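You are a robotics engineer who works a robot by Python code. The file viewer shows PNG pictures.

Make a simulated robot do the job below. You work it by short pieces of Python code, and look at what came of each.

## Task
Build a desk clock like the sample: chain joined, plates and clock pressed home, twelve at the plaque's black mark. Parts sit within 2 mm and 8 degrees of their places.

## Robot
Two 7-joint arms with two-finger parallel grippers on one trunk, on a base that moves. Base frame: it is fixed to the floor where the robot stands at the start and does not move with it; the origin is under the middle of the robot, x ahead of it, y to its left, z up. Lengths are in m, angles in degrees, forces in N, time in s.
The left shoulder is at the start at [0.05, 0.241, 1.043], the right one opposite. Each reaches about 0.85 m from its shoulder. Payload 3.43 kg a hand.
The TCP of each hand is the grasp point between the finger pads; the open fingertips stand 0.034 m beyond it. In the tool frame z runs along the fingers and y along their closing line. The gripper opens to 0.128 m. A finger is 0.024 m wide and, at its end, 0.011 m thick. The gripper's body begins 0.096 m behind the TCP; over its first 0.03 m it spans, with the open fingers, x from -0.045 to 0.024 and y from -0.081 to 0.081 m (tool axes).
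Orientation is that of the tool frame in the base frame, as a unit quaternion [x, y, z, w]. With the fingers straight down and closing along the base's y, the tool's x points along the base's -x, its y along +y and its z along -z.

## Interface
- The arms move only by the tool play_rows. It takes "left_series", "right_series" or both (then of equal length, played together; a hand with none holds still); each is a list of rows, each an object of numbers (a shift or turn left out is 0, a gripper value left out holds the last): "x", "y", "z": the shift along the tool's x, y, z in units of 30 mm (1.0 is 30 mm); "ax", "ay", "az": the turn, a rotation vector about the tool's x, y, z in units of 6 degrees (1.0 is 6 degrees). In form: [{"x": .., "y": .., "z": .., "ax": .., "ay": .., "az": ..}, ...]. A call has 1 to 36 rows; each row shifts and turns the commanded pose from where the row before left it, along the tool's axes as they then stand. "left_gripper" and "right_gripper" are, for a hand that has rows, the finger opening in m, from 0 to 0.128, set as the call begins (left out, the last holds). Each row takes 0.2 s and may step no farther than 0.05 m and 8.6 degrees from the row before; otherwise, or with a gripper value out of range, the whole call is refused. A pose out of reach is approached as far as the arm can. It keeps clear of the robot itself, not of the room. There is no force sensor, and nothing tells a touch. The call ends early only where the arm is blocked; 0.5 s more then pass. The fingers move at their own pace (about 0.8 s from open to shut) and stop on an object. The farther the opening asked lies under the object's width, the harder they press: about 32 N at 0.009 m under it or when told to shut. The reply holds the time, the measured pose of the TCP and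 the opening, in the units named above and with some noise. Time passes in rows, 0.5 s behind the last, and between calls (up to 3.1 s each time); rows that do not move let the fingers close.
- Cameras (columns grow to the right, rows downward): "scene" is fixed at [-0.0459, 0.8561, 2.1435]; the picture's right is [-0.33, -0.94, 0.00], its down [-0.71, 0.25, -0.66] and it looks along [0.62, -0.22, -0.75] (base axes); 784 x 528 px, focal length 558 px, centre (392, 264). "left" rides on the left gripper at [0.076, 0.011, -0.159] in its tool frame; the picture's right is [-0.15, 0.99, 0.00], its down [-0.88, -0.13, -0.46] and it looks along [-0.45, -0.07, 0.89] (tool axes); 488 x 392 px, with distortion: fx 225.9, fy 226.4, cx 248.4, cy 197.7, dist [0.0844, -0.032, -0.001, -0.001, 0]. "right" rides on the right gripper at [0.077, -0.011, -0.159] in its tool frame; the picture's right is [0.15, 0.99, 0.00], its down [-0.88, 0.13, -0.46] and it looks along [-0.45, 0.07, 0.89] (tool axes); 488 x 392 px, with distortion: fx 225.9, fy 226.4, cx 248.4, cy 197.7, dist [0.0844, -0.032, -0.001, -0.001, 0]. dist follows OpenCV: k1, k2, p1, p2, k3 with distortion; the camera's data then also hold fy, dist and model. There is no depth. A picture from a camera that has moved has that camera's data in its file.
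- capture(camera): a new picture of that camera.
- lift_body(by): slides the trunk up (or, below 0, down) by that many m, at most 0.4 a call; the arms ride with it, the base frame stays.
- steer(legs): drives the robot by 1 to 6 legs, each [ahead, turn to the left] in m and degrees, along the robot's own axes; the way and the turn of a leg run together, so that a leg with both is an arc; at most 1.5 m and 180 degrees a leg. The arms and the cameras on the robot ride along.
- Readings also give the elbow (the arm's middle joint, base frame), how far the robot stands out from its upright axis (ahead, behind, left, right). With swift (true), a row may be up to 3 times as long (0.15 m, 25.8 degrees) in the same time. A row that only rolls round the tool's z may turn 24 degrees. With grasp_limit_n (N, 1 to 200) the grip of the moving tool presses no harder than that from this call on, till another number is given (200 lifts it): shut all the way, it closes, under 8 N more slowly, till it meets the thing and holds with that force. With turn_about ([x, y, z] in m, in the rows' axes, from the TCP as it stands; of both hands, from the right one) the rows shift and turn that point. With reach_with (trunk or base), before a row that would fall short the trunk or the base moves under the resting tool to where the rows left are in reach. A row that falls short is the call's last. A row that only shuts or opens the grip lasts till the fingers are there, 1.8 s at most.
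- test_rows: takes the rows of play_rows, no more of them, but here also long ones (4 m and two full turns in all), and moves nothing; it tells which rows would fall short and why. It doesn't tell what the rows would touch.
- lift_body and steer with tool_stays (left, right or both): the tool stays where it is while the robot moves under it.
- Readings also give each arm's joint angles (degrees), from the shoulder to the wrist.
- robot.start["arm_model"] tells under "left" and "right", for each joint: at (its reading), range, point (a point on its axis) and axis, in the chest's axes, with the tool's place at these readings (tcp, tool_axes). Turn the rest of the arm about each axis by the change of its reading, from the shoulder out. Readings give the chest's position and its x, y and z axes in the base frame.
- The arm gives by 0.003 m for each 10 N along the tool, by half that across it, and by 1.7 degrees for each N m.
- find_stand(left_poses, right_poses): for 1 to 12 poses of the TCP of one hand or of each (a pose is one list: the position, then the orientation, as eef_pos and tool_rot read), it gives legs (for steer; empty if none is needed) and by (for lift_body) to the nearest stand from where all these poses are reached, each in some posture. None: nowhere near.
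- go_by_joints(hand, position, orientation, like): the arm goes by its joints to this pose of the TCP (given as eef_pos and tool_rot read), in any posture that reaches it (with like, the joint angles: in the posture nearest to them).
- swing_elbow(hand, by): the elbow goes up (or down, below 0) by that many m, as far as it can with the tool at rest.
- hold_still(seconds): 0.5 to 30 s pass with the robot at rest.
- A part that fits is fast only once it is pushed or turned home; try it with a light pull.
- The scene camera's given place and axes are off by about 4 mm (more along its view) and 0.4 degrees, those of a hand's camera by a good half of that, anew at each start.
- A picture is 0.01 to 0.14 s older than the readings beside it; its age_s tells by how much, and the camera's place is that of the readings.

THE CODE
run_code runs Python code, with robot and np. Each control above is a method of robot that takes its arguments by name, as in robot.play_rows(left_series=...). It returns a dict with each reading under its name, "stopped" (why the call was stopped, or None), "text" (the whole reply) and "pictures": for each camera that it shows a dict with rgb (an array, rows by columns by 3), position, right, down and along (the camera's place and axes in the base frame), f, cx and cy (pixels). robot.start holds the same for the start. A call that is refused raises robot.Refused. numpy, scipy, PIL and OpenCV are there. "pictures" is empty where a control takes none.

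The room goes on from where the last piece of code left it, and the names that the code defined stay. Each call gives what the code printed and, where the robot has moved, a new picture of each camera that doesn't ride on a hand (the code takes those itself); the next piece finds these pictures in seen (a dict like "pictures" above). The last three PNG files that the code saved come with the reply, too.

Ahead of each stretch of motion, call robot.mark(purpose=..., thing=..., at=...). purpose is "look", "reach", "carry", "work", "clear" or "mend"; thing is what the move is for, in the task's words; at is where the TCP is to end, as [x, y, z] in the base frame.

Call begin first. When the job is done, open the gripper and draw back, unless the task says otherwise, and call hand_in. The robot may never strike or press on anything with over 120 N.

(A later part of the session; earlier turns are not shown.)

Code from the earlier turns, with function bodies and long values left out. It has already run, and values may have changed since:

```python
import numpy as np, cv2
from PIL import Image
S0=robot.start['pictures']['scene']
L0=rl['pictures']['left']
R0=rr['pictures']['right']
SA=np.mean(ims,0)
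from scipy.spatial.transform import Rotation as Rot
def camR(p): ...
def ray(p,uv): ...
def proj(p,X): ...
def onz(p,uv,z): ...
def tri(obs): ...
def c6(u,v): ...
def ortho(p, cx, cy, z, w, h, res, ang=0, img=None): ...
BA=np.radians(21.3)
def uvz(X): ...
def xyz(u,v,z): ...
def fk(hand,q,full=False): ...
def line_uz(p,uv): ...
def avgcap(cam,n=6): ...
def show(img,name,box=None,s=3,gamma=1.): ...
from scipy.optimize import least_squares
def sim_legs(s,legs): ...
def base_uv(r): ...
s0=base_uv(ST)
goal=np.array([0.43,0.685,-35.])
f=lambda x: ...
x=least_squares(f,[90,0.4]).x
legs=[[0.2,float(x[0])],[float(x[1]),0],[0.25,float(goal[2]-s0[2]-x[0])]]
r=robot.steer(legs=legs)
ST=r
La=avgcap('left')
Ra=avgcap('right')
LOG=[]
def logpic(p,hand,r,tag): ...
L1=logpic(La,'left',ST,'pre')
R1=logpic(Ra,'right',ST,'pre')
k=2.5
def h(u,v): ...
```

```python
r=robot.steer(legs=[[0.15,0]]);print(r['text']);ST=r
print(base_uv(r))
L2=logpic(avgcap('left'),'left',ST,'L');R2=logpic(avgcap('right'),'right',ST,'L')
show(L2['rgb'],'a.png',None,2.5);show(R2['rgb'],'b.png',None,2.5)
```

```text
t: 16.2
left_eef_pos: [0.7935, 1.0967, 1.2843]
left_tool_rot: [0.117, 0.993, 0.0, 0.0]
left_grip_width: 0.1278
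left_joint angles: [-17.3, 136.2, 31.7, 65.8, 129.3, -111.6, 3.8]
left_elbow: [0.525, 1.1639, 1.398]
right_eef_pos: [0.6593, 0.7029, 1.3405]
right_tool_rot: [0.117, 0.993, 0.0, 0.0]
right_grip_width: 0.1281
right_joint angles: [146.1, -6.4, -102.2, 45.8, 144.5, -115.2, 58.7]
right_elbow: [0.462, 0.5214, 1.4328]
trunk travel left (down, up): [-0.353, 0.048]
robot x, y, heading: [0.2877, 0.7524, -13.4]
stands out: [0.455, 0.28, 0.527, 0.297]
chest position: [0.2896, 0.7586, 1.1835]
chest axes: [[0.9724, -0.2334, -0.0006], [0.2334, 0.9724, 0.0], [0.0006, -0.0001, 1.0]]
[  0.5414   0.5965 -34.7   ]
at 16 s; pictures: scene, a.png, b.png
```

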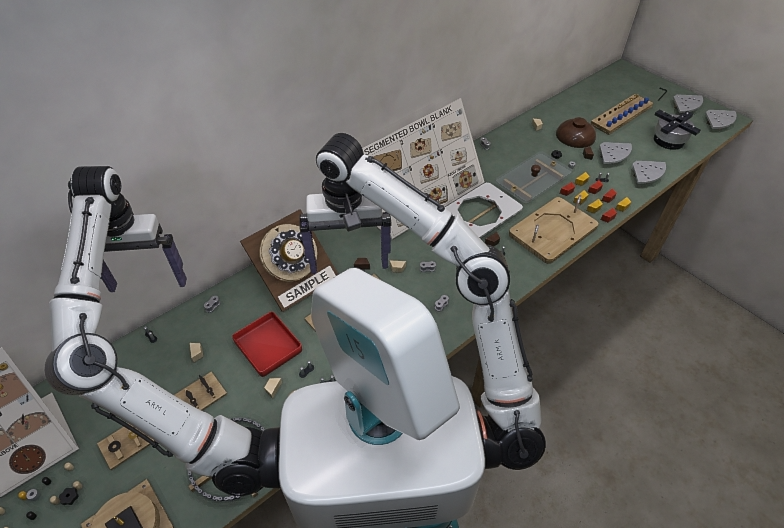

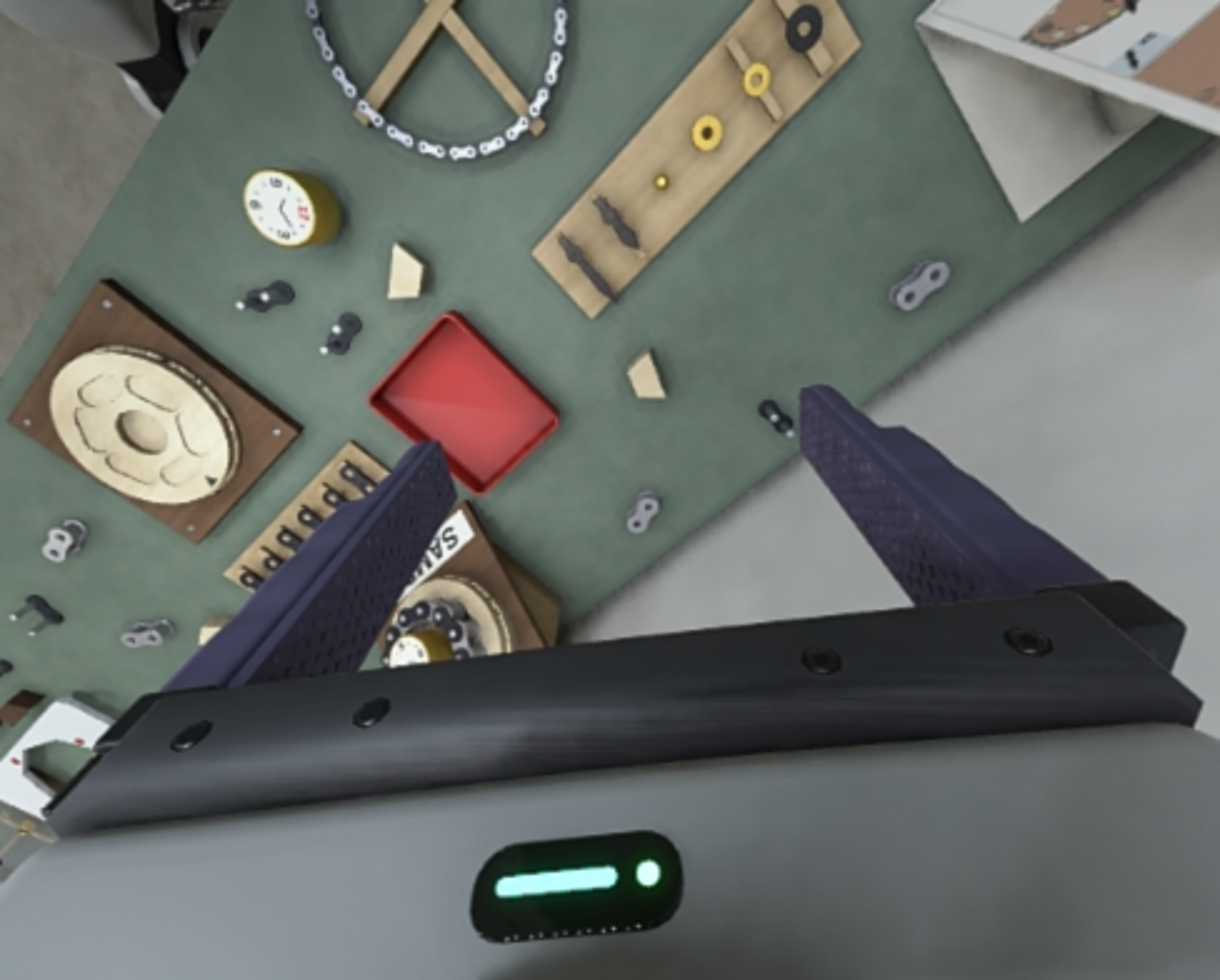

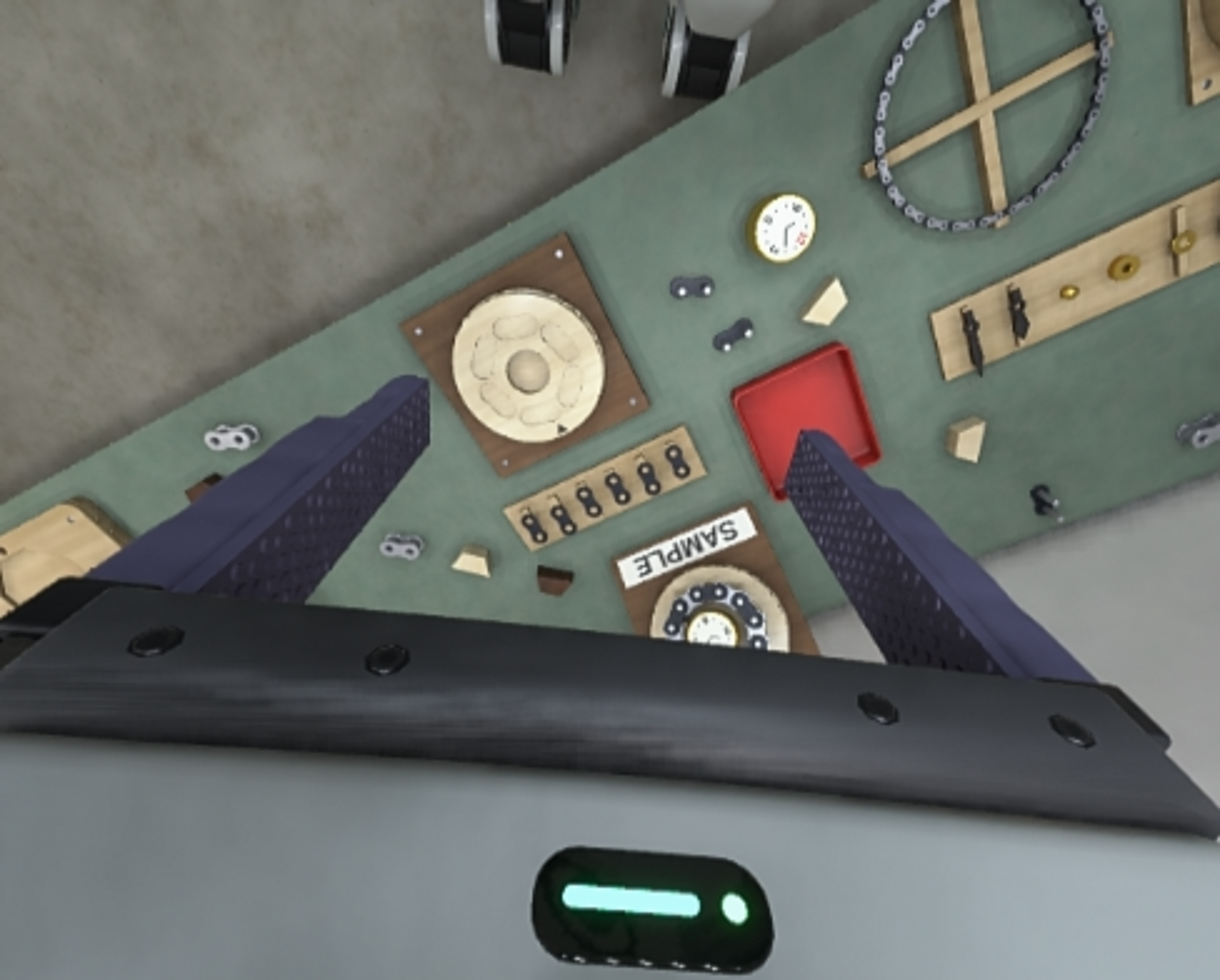

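```python
def crop(p,c,half=20,s=12,gamma=1.,pts=None,rot=False):
    img=np.clip(np.array(p['rgb'],np.float32)/255,0,1)**gamma*255
    if np.isscalar(half): half=(half,half)
    x0=int(round(c[0]))-half[0];y0=int(round(c[1]))-half[1]
    W=2*half[0]*s;H=2*half[1]*s
    M=np.array([[1/s,0,x0+.5/s-.5],[0,1/s,y0+.5/s-.5]])
    o=cv2.warpAffine(img,M,(W,H),flags=cv2.INTER_CUBIC|cv2.WARP_INVERSE_MAP).clip(0,255).astype(np.uint8)
    if pts is not None:
        for q in np.array(pts).reshape(-1,2):
            x=(q[0]-x0+.5)*s-.5;y=(q[1]-y0+.5)*s-.5
            if 0<=x<W and 0<=y<H: cv2.circle(o,(int(round(x*16)),int(round(y*16))),20,(255,0,0),-1,cv2.LINE_AA,4)
    for x in range((x0//10+1)*10,x0+2*half[0],10):
        X=int((x-x0+.5)*s);cv2.line(o,(X,0),(X,8),(255,255,0),1);cv2.putText(o,str(x),(X-12,20),0,.4,(255,255,0),1)
    for y in range((y0//10+1)*10,y0+2*half[1],10):
        Y=int((y-y0+.5)*s);cv2.line(o,(0,Y),(8,Y),(255,255,0),1);cv2.putText(o,str(y),(10,Y+4),0,.4,(255,255,0),1)
    return o
def sheet(ims,name,cols=3):
    H=max(i.shape[0] for i in ims);W=max(i.shape[1] for i in ims)
    rows=(len(ims)+cols-1)//cols;o=np.zeros((rows*(H+4),cols*(W+4),3),np.uint8)
    for k,i in enumerate(ims): o[(k//cols)*(H+4):(k//cols)*(H+4)+i.shape[0],(k%cols)*(W+4):(k%cols)*(W+4)+i.shape[1]]=i
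    Image.fromarray(o).save(name)
S0=dict(S0);S0['rgb']=SA
X=xyz(0.95,0.487,0.87)
sheet([crop(p,proj(p,X)[0],24,11,.7) for p in (S0,L1,L2,R1,R2)],'a.png')
print(robot.capture(camera='right').keys())
```

```text
dict_keys(['stopped', 'text', 'taken', 'pictures'])
at 16 s; pictures: a.png
```

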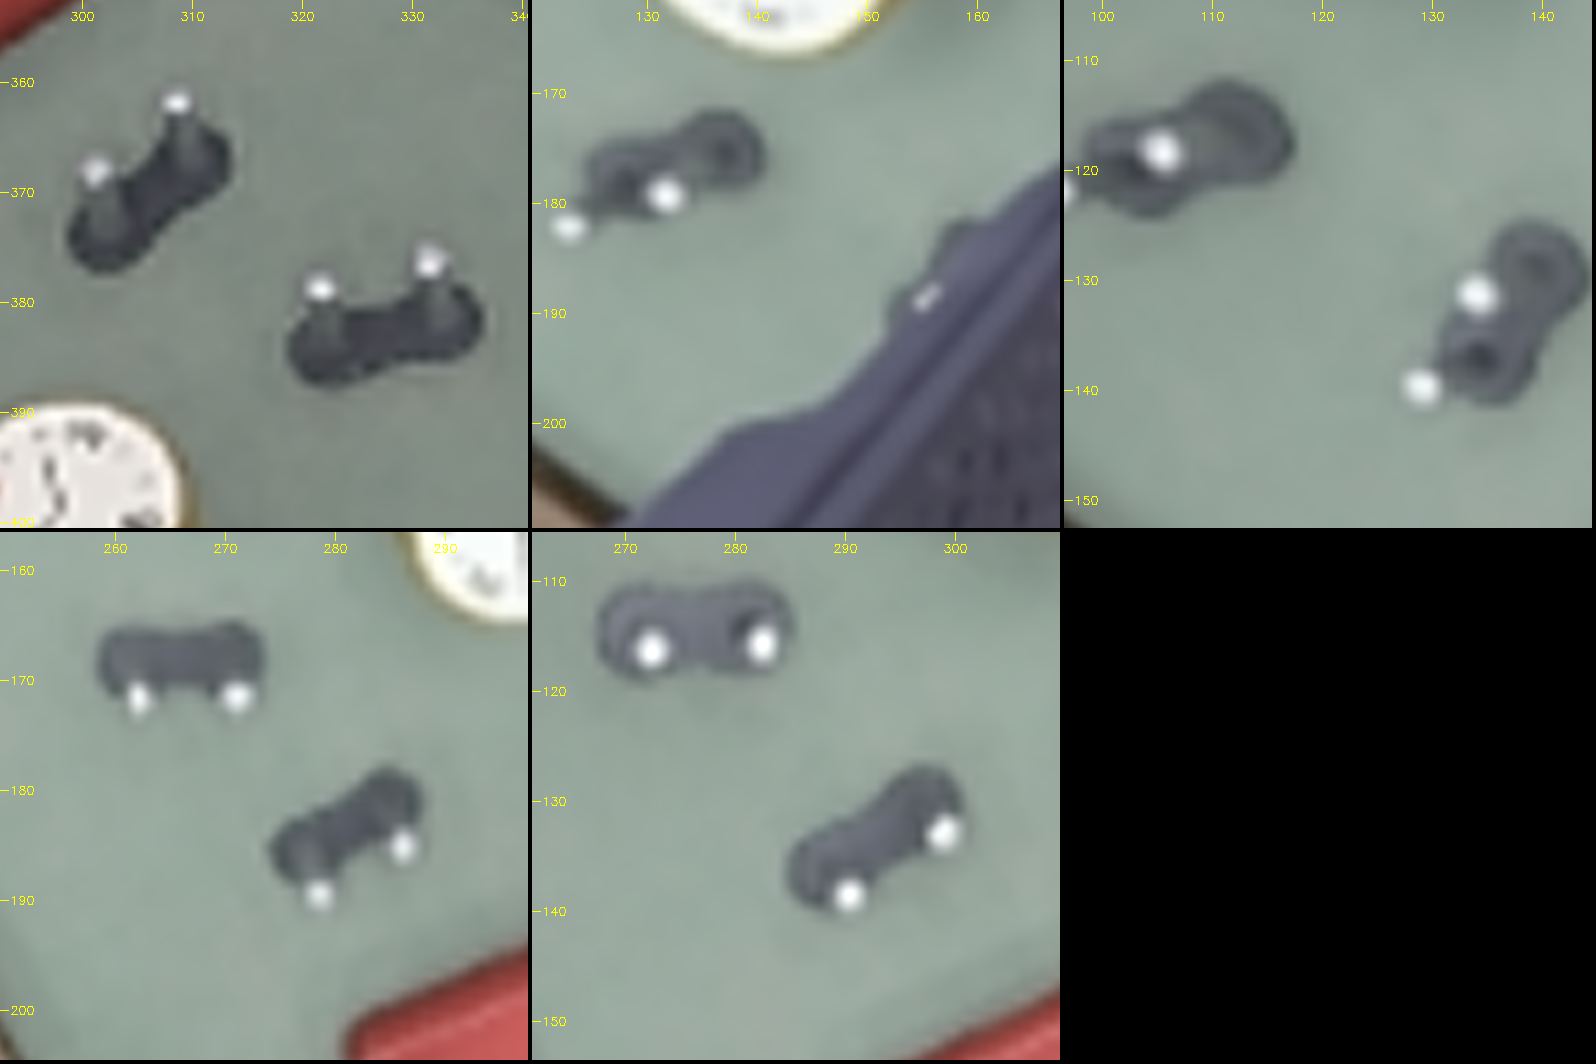

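```python
for n,o in {'p2a':[(L1,(131.7,179.2)),(L2,(105.4,118.3)),(R1,(271,171.4)),(R2,(282.4,115.6))],
'p2b':[(L1,(122.9,182.1)),(R1,(262.1,171.6)),(R2,(272.4,116.2))],
'p1a':[(L2,(134,131.2)),(R1,(286.1,185)),(R2,(298.9,132.8))],
'p1b':[(L2,(129.1,139.6)),(R1,(278.5,189.4)),(R2,(290.3,138.5))],
'p2a base':[(L1,(137.1,175.2)),(L2,(112.5,116.5)),(R1,(270.1,167.9)),(R2,(281.2,113.9))],
'p1b base':[(L2,(134.4,137)),(R1,(277.5,185.2)),(R2,(288.5,135.9))]}.items():
    X,e_=tri([(p,np.array(u)) for p,u in o]);print(n,uvz(X),np.round(e_,2))
Image.fromarray(np.hstack([ortho(p,*xyz(0.905,0.283,0)[:2],0.885,0.24,0.24,0.0004,21.3) for p in (R2,L2,S0)])).save('a.png')
```

```text
p2a [0.9145 0.4898 0.8816] [1.38 1.28 0.54 1.83]
p2b [0.9035 0.4672 0.8812] [1.62 0.32 1.33]
p1a [0.9724 0.5131 0.8823] [1.72 0.29 1.28]
p1b [0.9759 0.4875 0.8821] [1.58 0.23 1.18]
p2a base [0.9148 0.4901 0.8516] [1.57 1.21 0.5  1.96]
p1b base [0.9754 0.4876 0.8528] [1.73 0.4  1.19]
at 16 s; pictures: a.png
```

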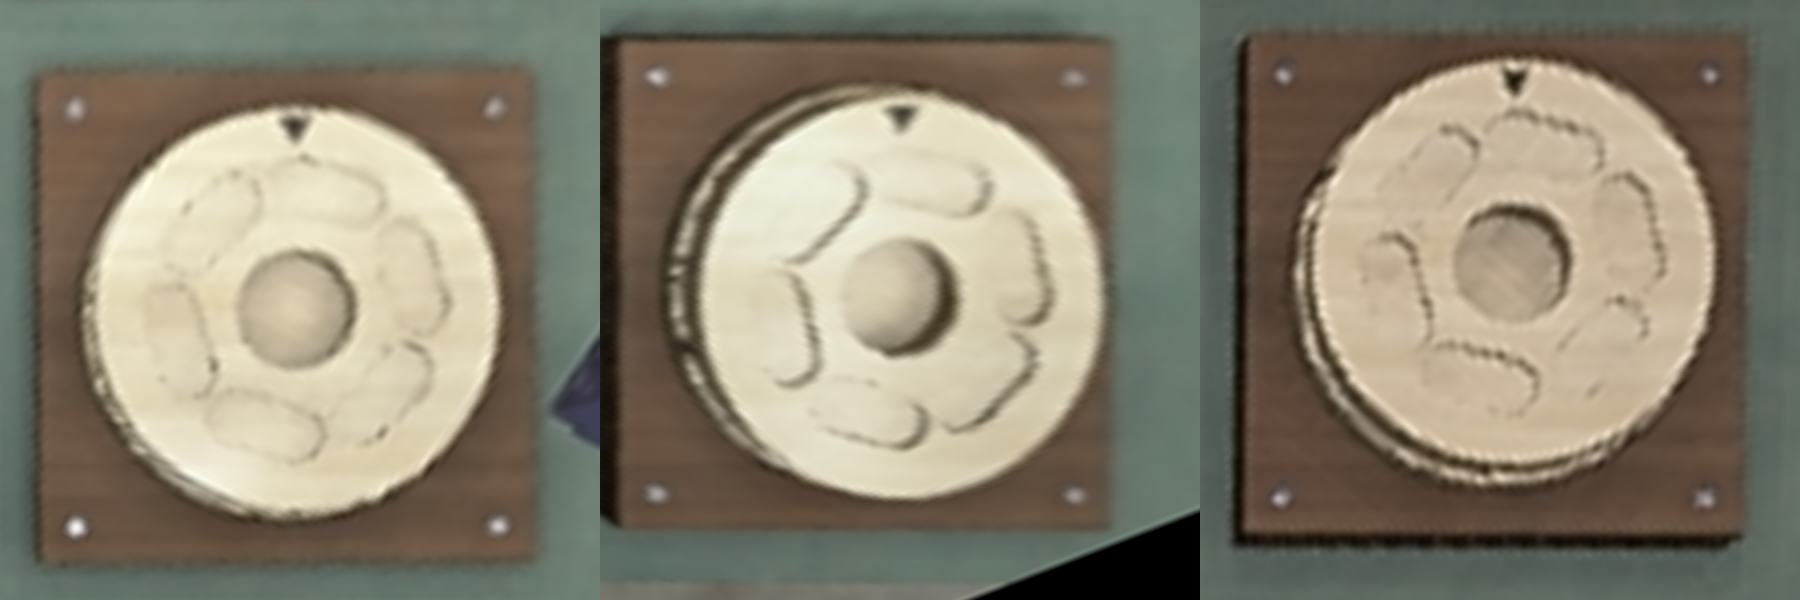

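```python
MOUNT={}
def Rtool(psi,tilt=0.,roll=0.):
    # psi: bench-frame heading of -x_tool; tilt>0: fingers point toward that heading
    a=np.radians(psi)+BA
    return (Rot.from_euler('z',a)*Rot.from_euler('y',-np.radians(tilt))*Rot.from_euler('x',np.radians(roll))).as_matrix()@np.diag([-1.,1,-1])
def T_(p,R): T=np.eye(4);T[:3,:3]=R;T[:3,3]=p;return T
def meas(r,hand): return T_(r[hand+'_eef_pos'],Rot.from_quat(r[hand+'_tool_rot']).as_matrix())
def pose(u,v,z,psi,tilt=0.,roll=0.): return T_(xyz(u,v,z),Rtool(psi,tilt,roll))
def desc(T):
    R=T[:3,:3]@np.diag([-1.,1,-1]); a=Rot.from_matrix(R).as_euler('ZYX',degrees=True)
    return np.r_[uvz(T[:3,3]),a[0]-21.3,-a[1],a[2]]
CMD={h_:meas(ST,h_) for h_ in('left','right')}
for h_ in CMD:
    d=desc(CMD[h_]);print(d)
def row_between(A,B):
    D=np.linalg.inv(A)@B; t=D[:3,3]/0.03; w=np.degrees(Rot.from_matrix(D[:3,:3]).as_rotvec())/6
    return dict(x=float(t[0]),y=float(t[1]),z=float(t[2]),ax=float(w[0]),ay=float(w[1]),az=float(w[2]))
from scipy.spatial.transform import Slerp
from scipy.ndimage import gaussian_filter1d
def path(T0,wps,vmax=0.04,wmax=7.5,blend=0.0,n=None):
    Ts=[T0]+list(wps);Ps=[];Ws=[]
    # dense polyline in position and rotation, corners rounded
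    Rs=[];
    for A,B in zip(Ts[:-1],Ts[1:]):
        ang=np.degrees(np.linalg.norm(Rot.from_matrix(A[:3,:3].T@B[:3,:3]).as_rotvec()))
        L=max(np.linalg.norm(B[:3,3]-A[:3,3])/vmax,ang/wmax,0.05);m=max(2,int(L*40))
        s=np.arange(m)/m
        Ps.append(A[:3,3]+s[:,None]*(B[:3,3]-A[:3,3]));Rs.append(Slerp([0,1],Rot.from_matrix([A[:3,:3],B[:3,:3]]))(s).as_quat())
    Pp=np.vstack(Ps+[Ts[-1][:3,3]]);Q=np.vstack(Rs+[Rot.from_matrix(Ts[-1][:3,:3]).as_quat()])
    for i in range(1,len(Q)):
        if Q[i]@Q[i-1]<0: Q[i]*=-1
    if blend>0 and len(wps)>1:
        sg=blend*40;pad=min(int(4*sg)+1,len(Pp)-1)
        def sm(A):
            Ae=np.vstack([2*A[0]-A[pad:0:-1],A,2*A[-1]-A[-2:-pad-2:-1]]);return gaussian_filter1d(Ae,sg,axis=0)[pad:-pad]
        Pp=sm(Pp);Q=sm(Q)
    Ltot=(len(Pp)-1)/40
    if n is None: n=int(np.ceil(Ltot+1.5)) if Ltot>1 else (2 if Ltot>0.3 else 1)
    w=np.ones(n)
    if n>=3: w[0]=.5;w[-1]=.35
    if n>=6: w[1]=.9;w[-2]=.75
    s=np.cumsum(w)/w.sum()*(len(Pp)-1);out=[]
    for x in s:
        i=min(int(x),len(Pp)-2);f=x-i;q=Q[i]*(1-f)+Q[i+1]*f
        out.append(T_(Pp[i]*(1-f)+Pp[i+1]*f,Rot.from_quat(q/np.linalg.norm(q)).as_matrix()))
    out[-1]=Ts[-1].copy()
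    return out
def rows_of(T0,Ts):
    rows=[];A=T0
    for B in Ts: rows.append(row_between(A,B));A=B
    return rows
HIST=[]
def report(r,hand):
    M=meas(r,hand);d=desc(M);c=desc(CMD[hand]);e=d-c;e[3]=(e[3]+180)%360-180
    print(hand,'t',r['t'],'meas',np.round(d,4),'| meas-cmd mm',np.round(e[:3]*1000,1),'deg',np.round(e[3:],2),'grip',r[hand+'_grip_width'],'q',r[hand+'_joint angles'],'chest z',r['chest position'][2],'stopped',r['stopped'])
    extra=[l for l in r['text'].split('\n') if not l.startswith(('t:','left_','right_','trunk','robot x','stands','chest'))]
    if extra: print('  ',extra)
def play(hand,Ts,grip=None,**kw):
    global ST
    rows=rows_of(CMD[hand],Ts); a={hand+'_series':rows}
    if grip is not None: a[hand+'_gripper']=float(grip)
    r=robot.play_rows(**a,**kw);ST=r;CMD[hand]=Ts[-1].copy()
    HIST.append((hand,CMD[hand].copy(),meas(r,hand),r['stopped']))
    report(r,hand);return r
def go(hand,wps,grip=None,vmax=0.04,wmax=7.5,blend=0.6,n=None,hold=0,**kw):
    if not isinstance(wps,list): wps=[wps]
    Ts=path(CMD[hand],wps,vmax,wmax,blend,n);Ts+= [Ts[-1]]*hold
    return play(hand,Ts,grip,**kw)
def test(hand,wps,**kw):
    if not isinstance(wps,list): wps=[wps]
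    Ts=path(CMD[hand],wps,blend=.6,**kw)
    if len(Ts)>36: Ts=path(CMD[hand],wps,blend=.6,n=36)
    r=robot.test_rows(**{hand+'_series':rows_of(CMD[hand],Ts)});print(len(Ts),r['text']);return r
def snap(hand,tag,n=5):
    p=logpic(avgcap(hand,n),hand,ST,tag);p['cmd']=CMD[hand].copy();p['id']=len(LOG)-1;return p
CMD['right']=pose(*desc(CMD['right'])[:4]);CMD['left']=pose(*desc(CMD['left'])[:4])
test('right',[pose(0.895,0.45,1.10,20),pose(0.909,0.478,0.99,64),pose(0.909,0.478,0.90,64),pose(0.909,0.478,0.97,64),pose(0.86,0.295,0.97,75),pose(0.86,0.295,0.92,75)])
```

```text
[  1.1377   0.7335   1.2843 -34.7398  -0.       0.    ]
[  0.8696   0.4154   1.3405 -34.7398  -0.       0.    ]
25 every row is in reach
at 16 s; pictures: scene
```

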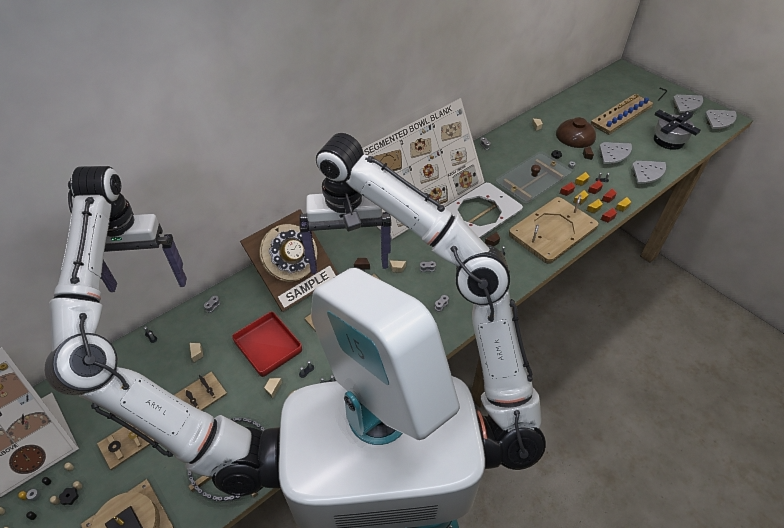

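```python
def mark(purpose,thing,T): robot.mark(purpose=purpose,thing=thing,at=[float(round(x,4)) for x in (T[:3,3] if np.ndim(T)==2 else T)])
mark('reach','pin link',pose(0.909,0.478,0.90,64))
go('right',pose(0.895,0.455,1.08,25),grip=0.04)
R3=snap('right','way p2');show(R3['rgb'],'a.png',None,3)
```

```text
right t 18.8 meas [ 0.8948  0.4546  1.0791 25.1122 -0.      0.    ] | meas-cmd mm [-0.2 -0.4 -0.9] deg [0.11 0.   0.  ] grip 0.04 q [123.3, -1.4, -101.6, 86.5, 124.5, -81.6, 21.8] chest z 1.1835 stopped None
   ["right joints allow a turn about the tool's z of: [170.0, -200.0]"]
at 19 s; pictures: scene, a.png
```

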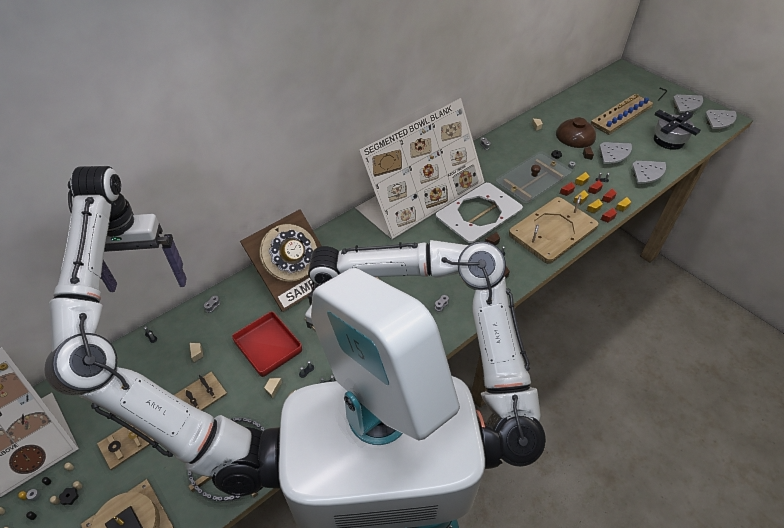

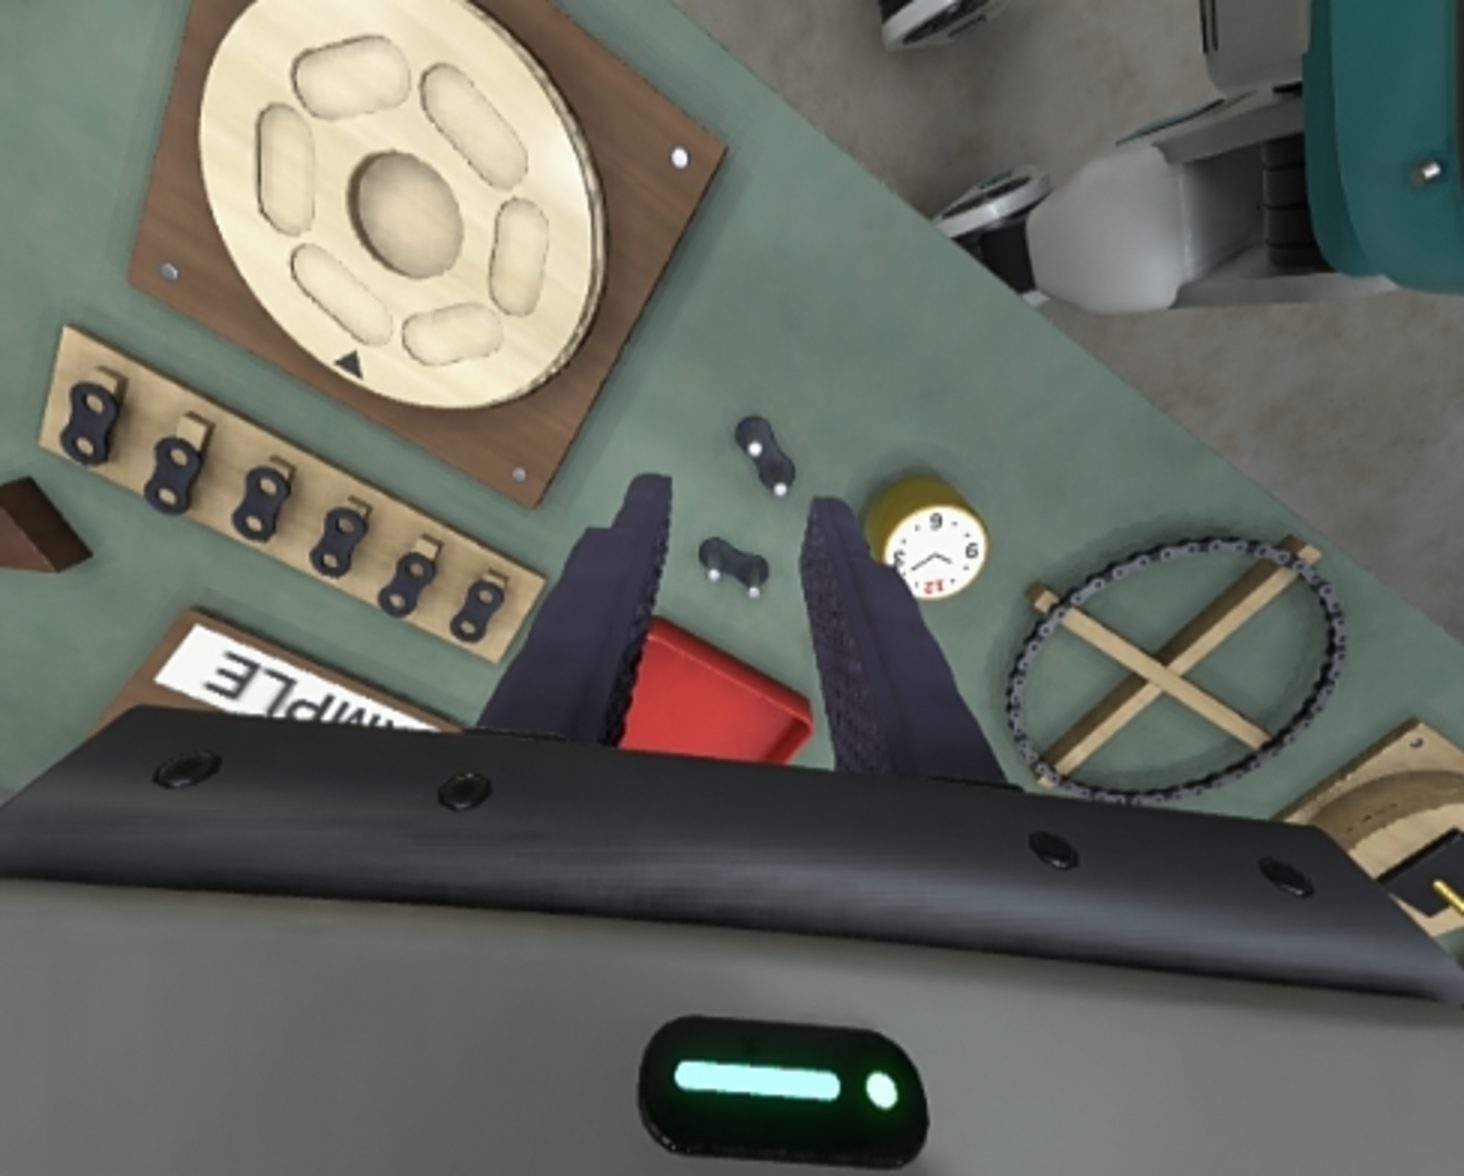

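```python
k=3
print(uvz(onz(R3,[h(754,449),h(780,489),h(713,574),h(753,591)],0.883)))
go('right',pose(0.909,0.478,0.955,64))
R4=snap('right','above p2');show(R4['rgb'],'a.png',None,3)
sheet([crop(R4,(248,170),(50,45),12,.7)],'b.png',1)
```

```text
[[0.9061 0.4683 0.883 ]
 [0.9164 0.4923 0.883 ]
 [0.9799 0.4892 0.883 ]
 [0.9762 0.5147 0.883 ]]
right t 20.5 meas [ 0.9087  0.4795  0.9552 63.7561 -0.0844  0.0775] | meas-cmd mm [-0.3  1.5  0.2] deg [-0.24 -0.08  0.08] grip 0.04 q [108.2, -7.6, -106.4, 86.4, 110.2, -73.5, -10.3] chest z 1.1806 stopped None
   ["right joints allow a turn about the tool's z of: [140.0, -160.0]"]
at 21 s; pictures: scene, a.png, b.png
```

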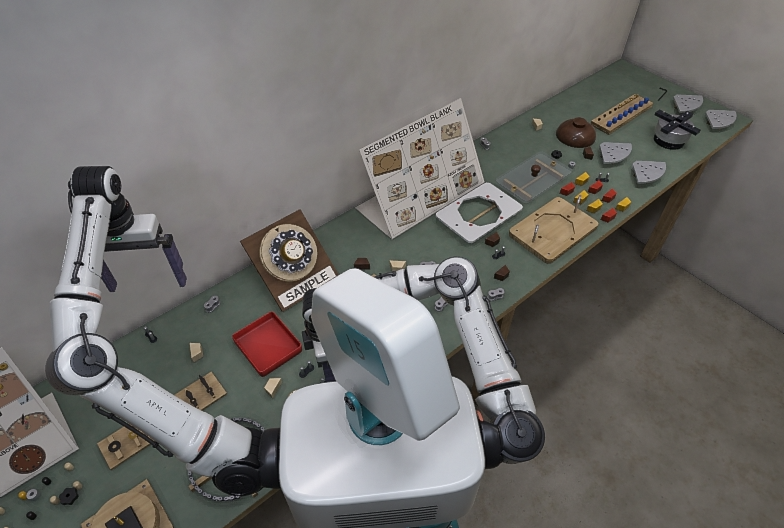

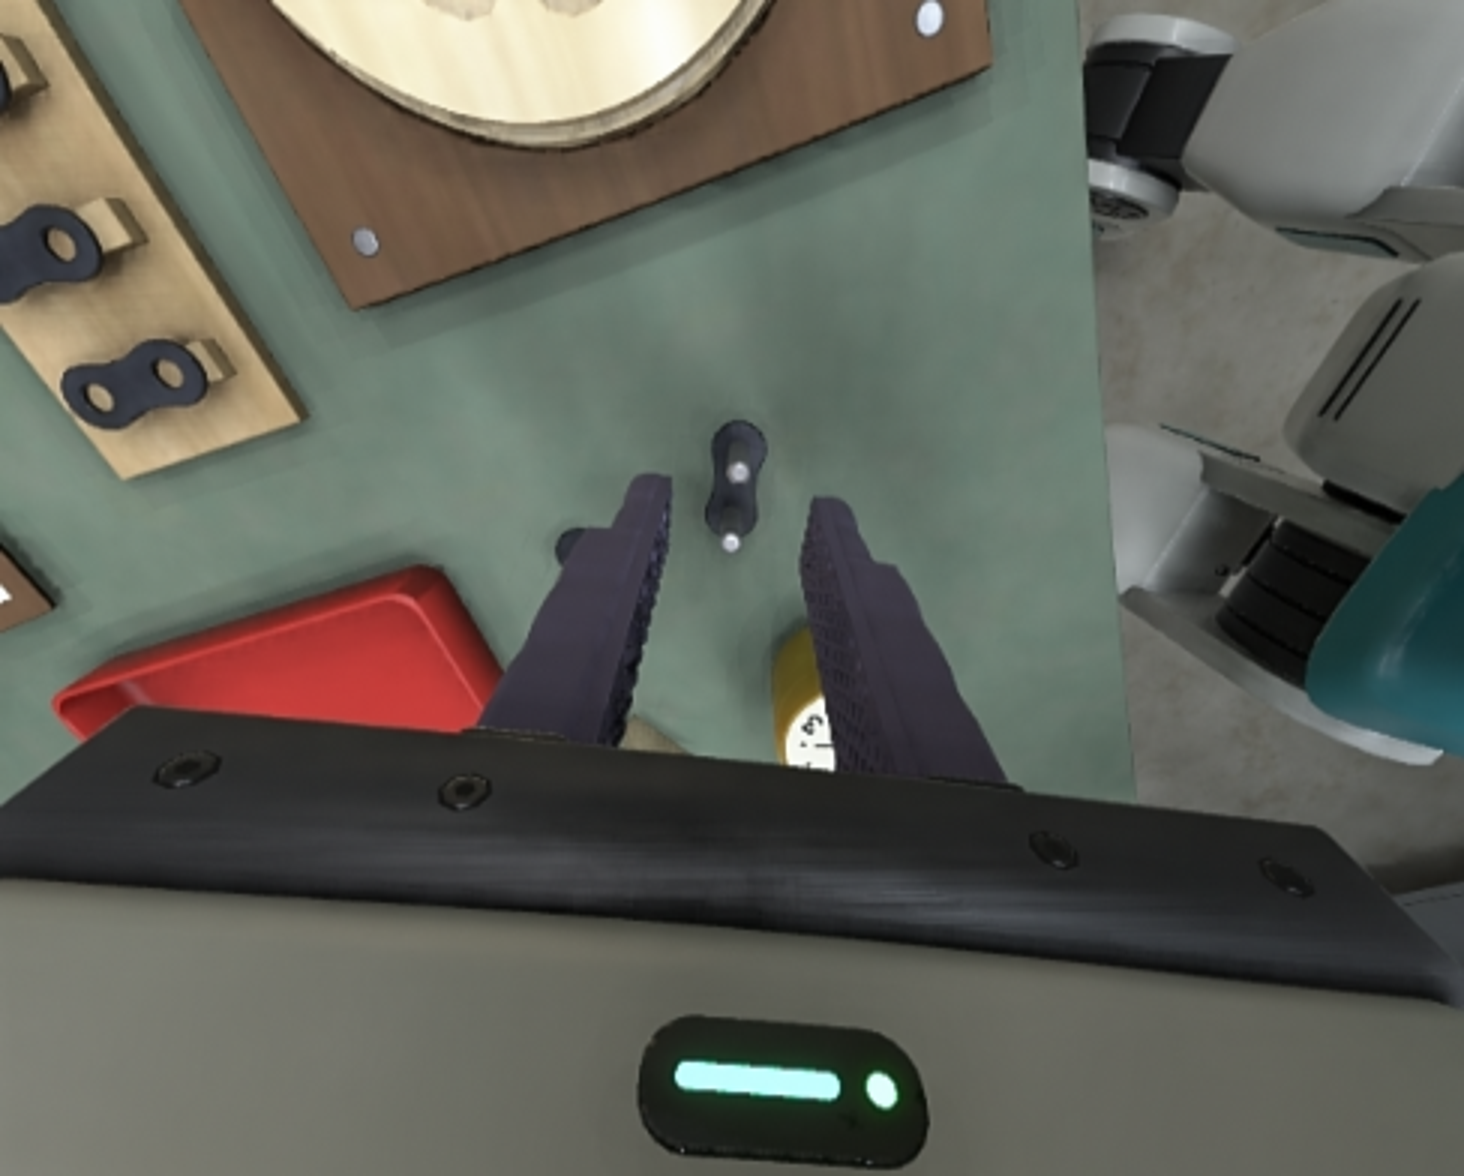

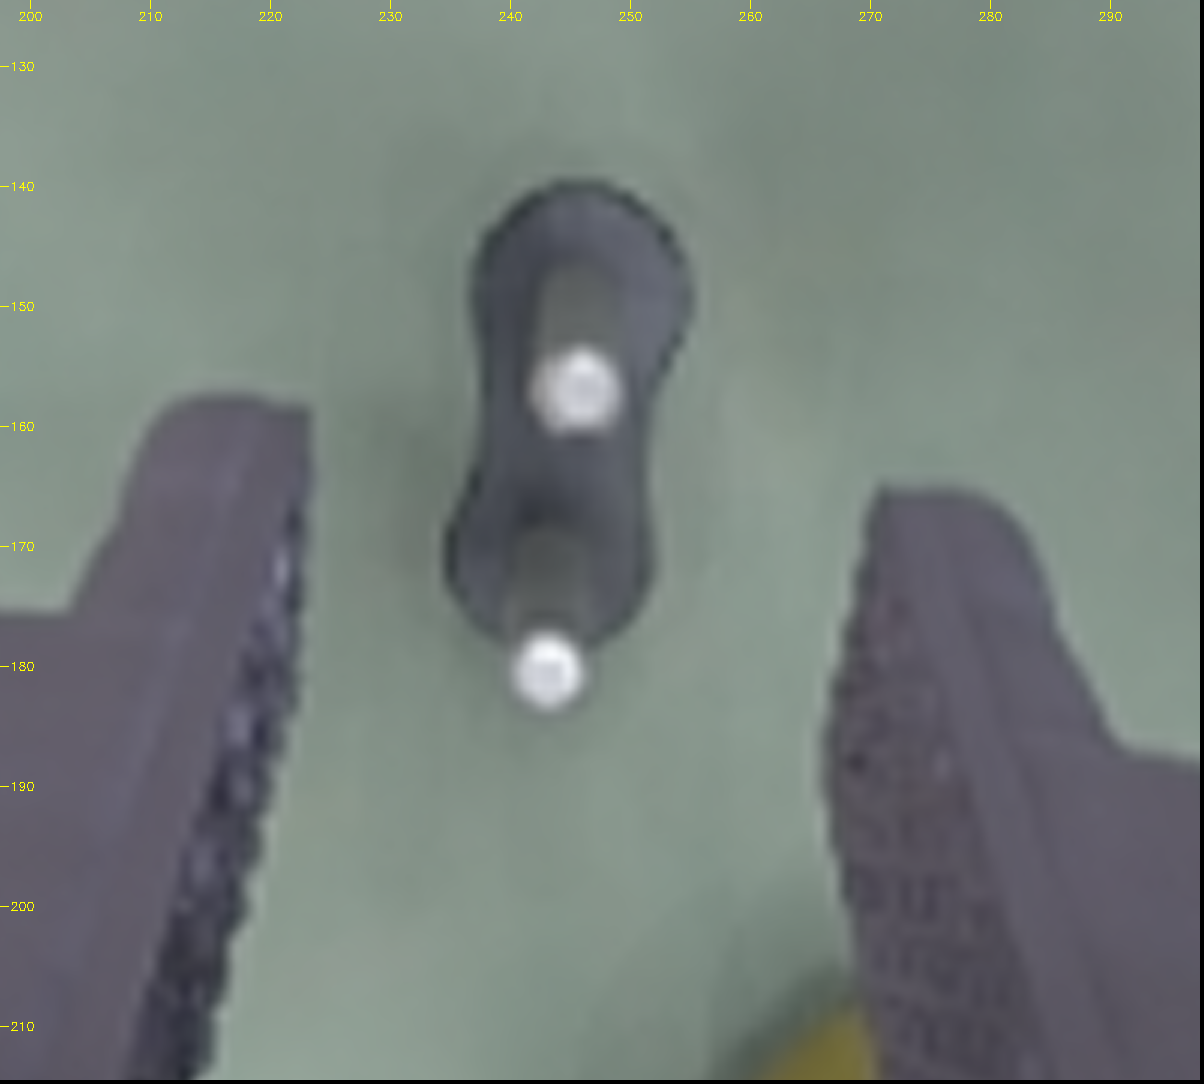

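```python
for i,p in enumerate(LOG): p['id']=i
def Tcam(p): 
    U_,_,Vt=np.linalg.svd(camR(p)); return T_(p['position'],U_@Vt)
for h_ in('left','right'):
    Ms=[np.linalg.inv(T_(p['tcp'],Rot.from_quat(p['quat']).as_matrix()))@Tcam(p) for p in LOG if p['hand']==h_]
    print([M[:3,3] for M in Ms],[Rot.from_matrix(M[:3,:3]).as_euler('xyz',degrees=True) for M in Ms])
print([(p['id'],p['hand'],p['tag']) for p in LOG])
def gray(p): return np.array(p['rgb'],np.float32).mean(2)
def blob(p,uv,r,sign=1,img=None,it=4):
    g=(gray(p) if img is None else img)*sign;c=np.array(uv,float);s=6
    for _ in range(it):
        R_=r*1.7+1;n=int(R_*s)
        xs=np.arange(-n,n+1)/s;X,Y=np.meshgrid(xs,xs);D=np.hypot(X,Y)
        v=cv2.remap(g,(X+c[0]).astype(np.float32),(Y+c[1]).astype(np.float32),cv2.INTER_CUBIC)
        hi=np.percentile(v[D<r*.8+.5],85);ring=v[(D>R_-.7)&(D<R_)];lo=np.percentile(ring,75)
        w=np.clip((v-lo)/(hi-lo+1e-6),0.3,0.7)-.3;w[D>R_-.5]=0
        if w.sum()<=0 or hi-lo<8: return None
        c=c+[(w*X).sum()/w.sum(),(w*Y).sum()/w.sum()]
    return c
k=3
PT={}
for n,uv,z in [('sFL',(680,157),.861),('sBL',(519,474),.861),('sBR',(169,272),.861)]: PT[n]=onz(R3,h(*uv),z)
PT['sFR']=PT['sFL']+PT['sBR']-PT['sBL']
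for n,uv in [('p2b',(754,449)),('p2a',(780,489)),('p1b',(713,574)),('p1a',(753,591))]: PT[n]=onz(R3,h(*uv),.883)
for j,(a,b) in enumerate([((485,595),(469,624)),((416,569),(399,600)),((346,525),(331,557)),((270,485),(255,521)),((179,455),(168,495)),((94,399),(85,443))]):
    PT['r%da'%j]=onz(R3,h(*a),.868);PT['r%db'%j]=onz(R3,h(*b),.868)
PT['mark']=onz(R3,h(349,366),.878)
for n in PT: print(n,uvz(PT[n]))
sheet([crop(p,proj(p,xyz(0.96,0.34,.87))[0],(90,80),3,1,proj(p,list(PT.values()))) for p in LOG+[S0]],'a.png',3)
```

```text
[array([ 0.0767,  0.012 , -0.159 ]), array([ 0.0769,  0.0093, -0.1596])] [array([-27.1258,   0.0225,  98.4757]), array([-27.1612,  -0.0333,  98.3751])]
[array([ 0.0753, -0.0116, -0.1591]), array([ 0.0766, -0.0114, -0.1585]), array([ 0.0777, -0.0106, -0.16  ]), array([ 0.0785, -0.0116, -0.1593])] [array([-27.1093,   0.0323,  81.6459]), array([-27.1198,  -0.0668,  81.5418]), array([-27.0519,   0.0287,  81.4841]), array([-27.0209,   0.1257,  81.5118])]
[(0, 'left', 'pre'), (1, 'right', 'pre'), (2, 'left', 'L'), (3, 'right', 'L'), (4, 'right', 'way p2'), (5, 'right', 'above p2')]
sFL [0.8184 0.3685 0.861 ]
sBL [0.9973 0.369  0.861 ]
sBR [0.9988 0.1897 0.861 ]
sFR [0.82   0.1893 0.861 ]
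p2b [0.9061 0.4683 0.883 ]
p2a [0.9164 0.4923 0.883 ]
p1b [0.9799 0.4892 0.883 ]
p1a [0.9762 0.5147 0.883 ]
r0a [1.0749 0.385  0.868 ]
r0b [1.0989 0.3852 0.868 ]
r1a [1.0809 0.3448 0.868 ]
r1b [1.1061 0.3442 0.868 ]
r2a [1.0761 0.3026 0.868 ]
r2b [1.1003 0.3022 0.868 ]
r3a [1.0756 0.2616 0.868 ]
r3b [1.1014 0.261  0.868 ]
r4a [1.0851 0.2183 0.868 ]
r4b [1.1116 0.219  0.868 ]
r5a [1.0784 0.1769 0.868 ]
r5b [1.1053 0.1776 0.868 ]
mark [0.9858 0.2795 0.878 ]
at 21 s; pictures: a.png
```

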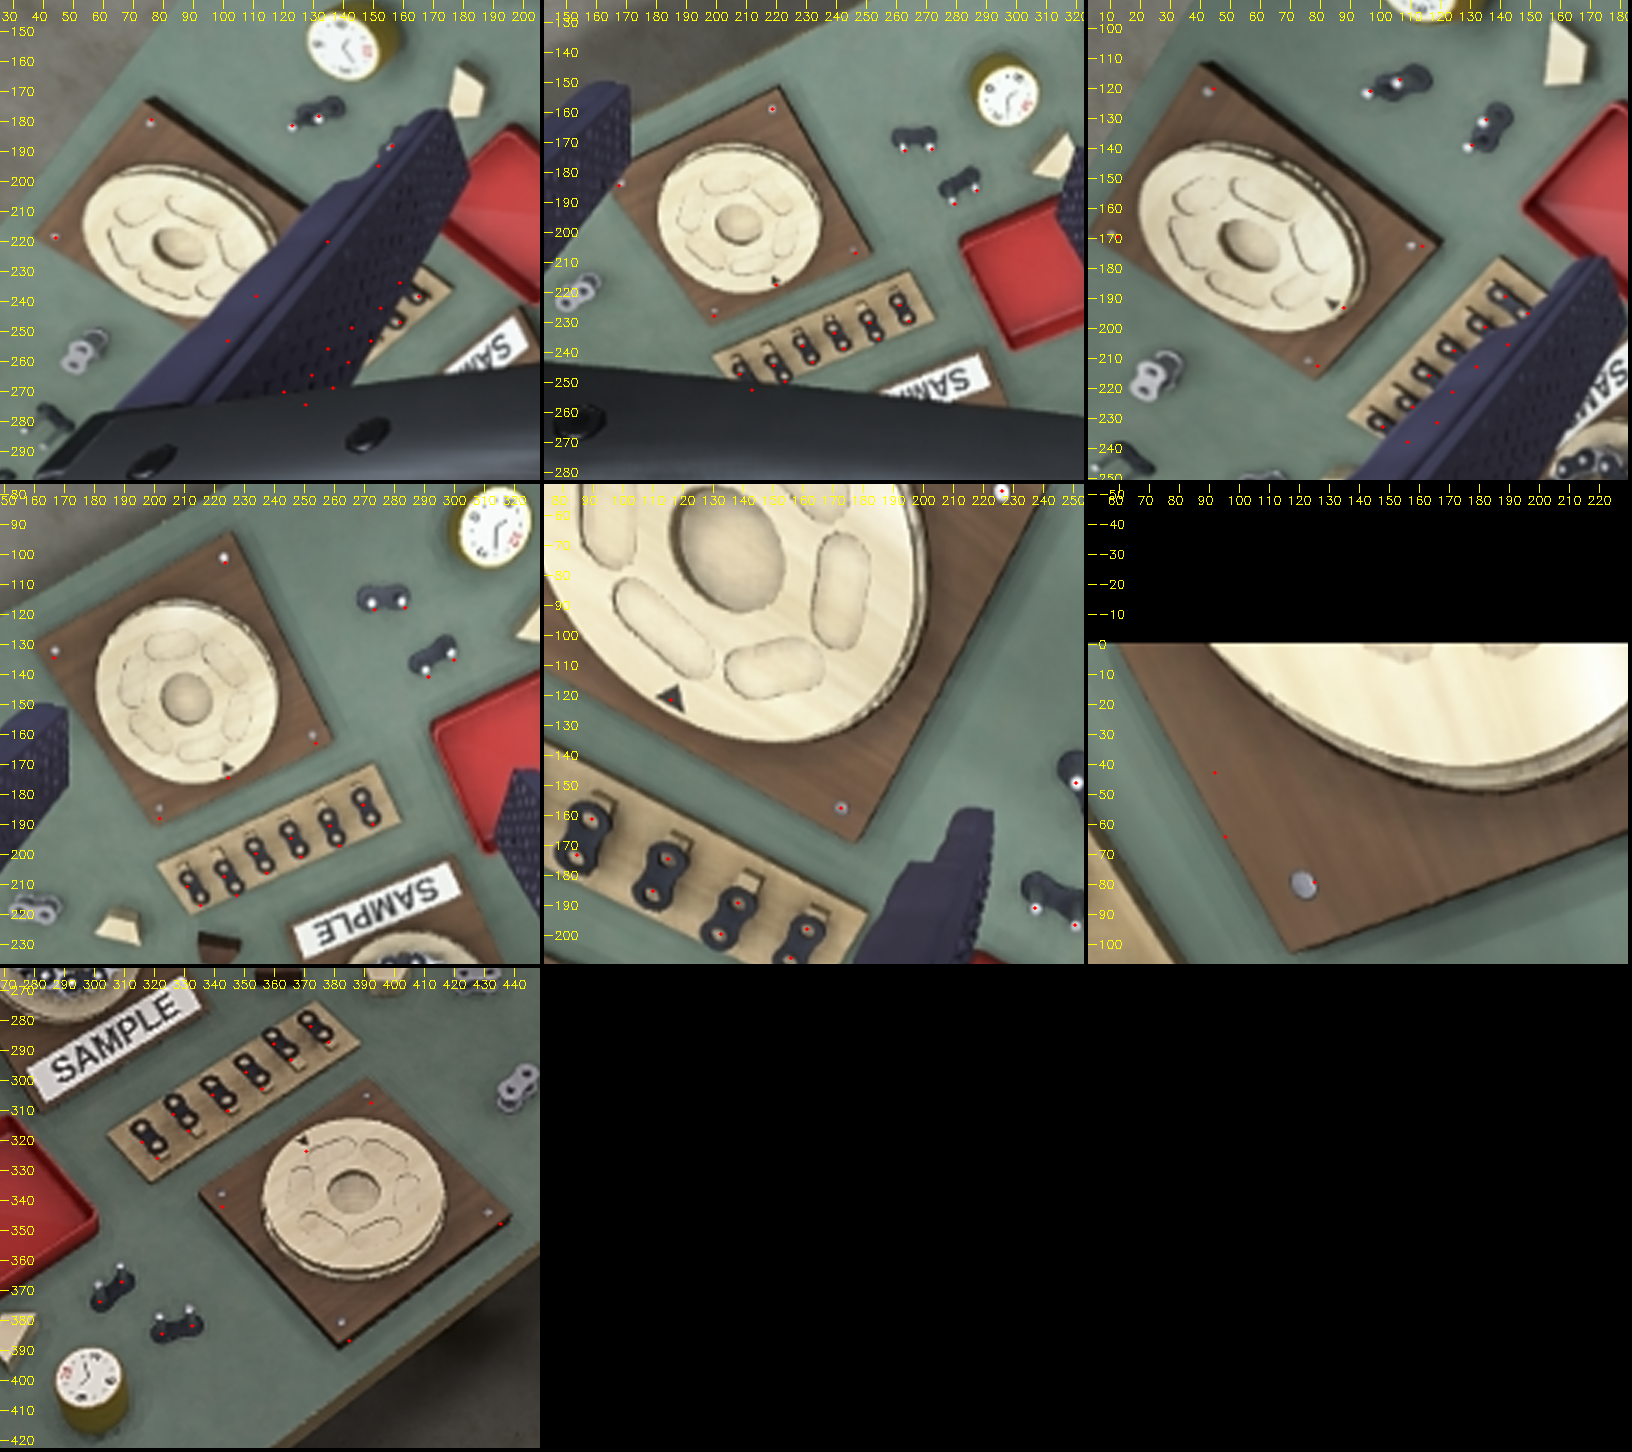

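```python
print(L0['position'],R0['position'])
for p in LOG: print(p['hand'],p['position'],p['tcp'],p['along'],p['right'])
for h_,p in (('left',L0),('right',R0)):
    print(np.linalg.inv(meas(robot.start,h_))@Tcam(p))
for p in (R3,R4): print(np.linalg.inv(p['cmd'])@Tcam(p))
```

```text
[0.3331 0.4568 1.3036] [0.2949 0.0223 1.3599]
left [0.5752 1.1605 1.4438] [0.647  1.131  1.2848] [ 0.4232 -0.1699 -0.89  ] [0.3732 0.9277 0.0004]
right [0.4367 0.7442 1.4995] [0.5126 0.738  1.3404] [ 0.4539 -0.0399 -0.8901] [0.0887 0.9961 0.0006]
left [0.7209 1.1236 1.4439] [0.7935 1.0967 1.2843] [ 0.4236 -0.1701 -0.8897] [ 0.3716  0.9284 -0.0006]
right [0.5821 0.7096 1.499 ] [0.6593 0.7029 1.3405] [ 0.454  -0.0406 -0.8901] [ 0.0868  0.9962 -0.0012]
right [0.6226 0.685  1.2391] [0.6685 0.7486 1.0791] [ 0.261   0.3725 -0.8906] [-0.8185  0.5746  0.0005]
right [0.6775 0.6978 1.1146] [0.6725 0.7768 0.9552] [-0.0314  0.4521 -0.8914] [-0.9981 -0.0618  0.0037]
[[-0.1472 -0.8797 -0.4523  0.0769]
 [ 0.9891 -0.1311 -0.0668  0.0109]
 [-0.0005 -0.4572  0.8894 -0.1593]
 [ 0.      0.      0.      1.    ]]
[[ 0.1466 -0.8805 -0.4508  0.0767]
 [ 0.9892  0.1301  0.0676 -0.0108]
 [-0.0009 -0.4558  0.8901 -0.1596]
 [ 0.      0.      0.      1.    ]]
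[[ 0.15   -0.8805 -0.4496  0.0781]
 [ 0.9887  0.1334  0.0687 -0.011 ]
 [-0.0005 -0.4548  0.8906 -0.1591]
 [ 0.      0.      0.      1.    ]]
[[ 0.1434 -0.8824 -0.448   0.0771]
 [ 0.9897  0.1261  0.0683 -0.0106]
 [-0.0037 -0.4532  0.8914 -0.1596]
 [ 0.      0.      0.      1.    ]]
at 21 s; pictures: none, as the robot has not moved
```

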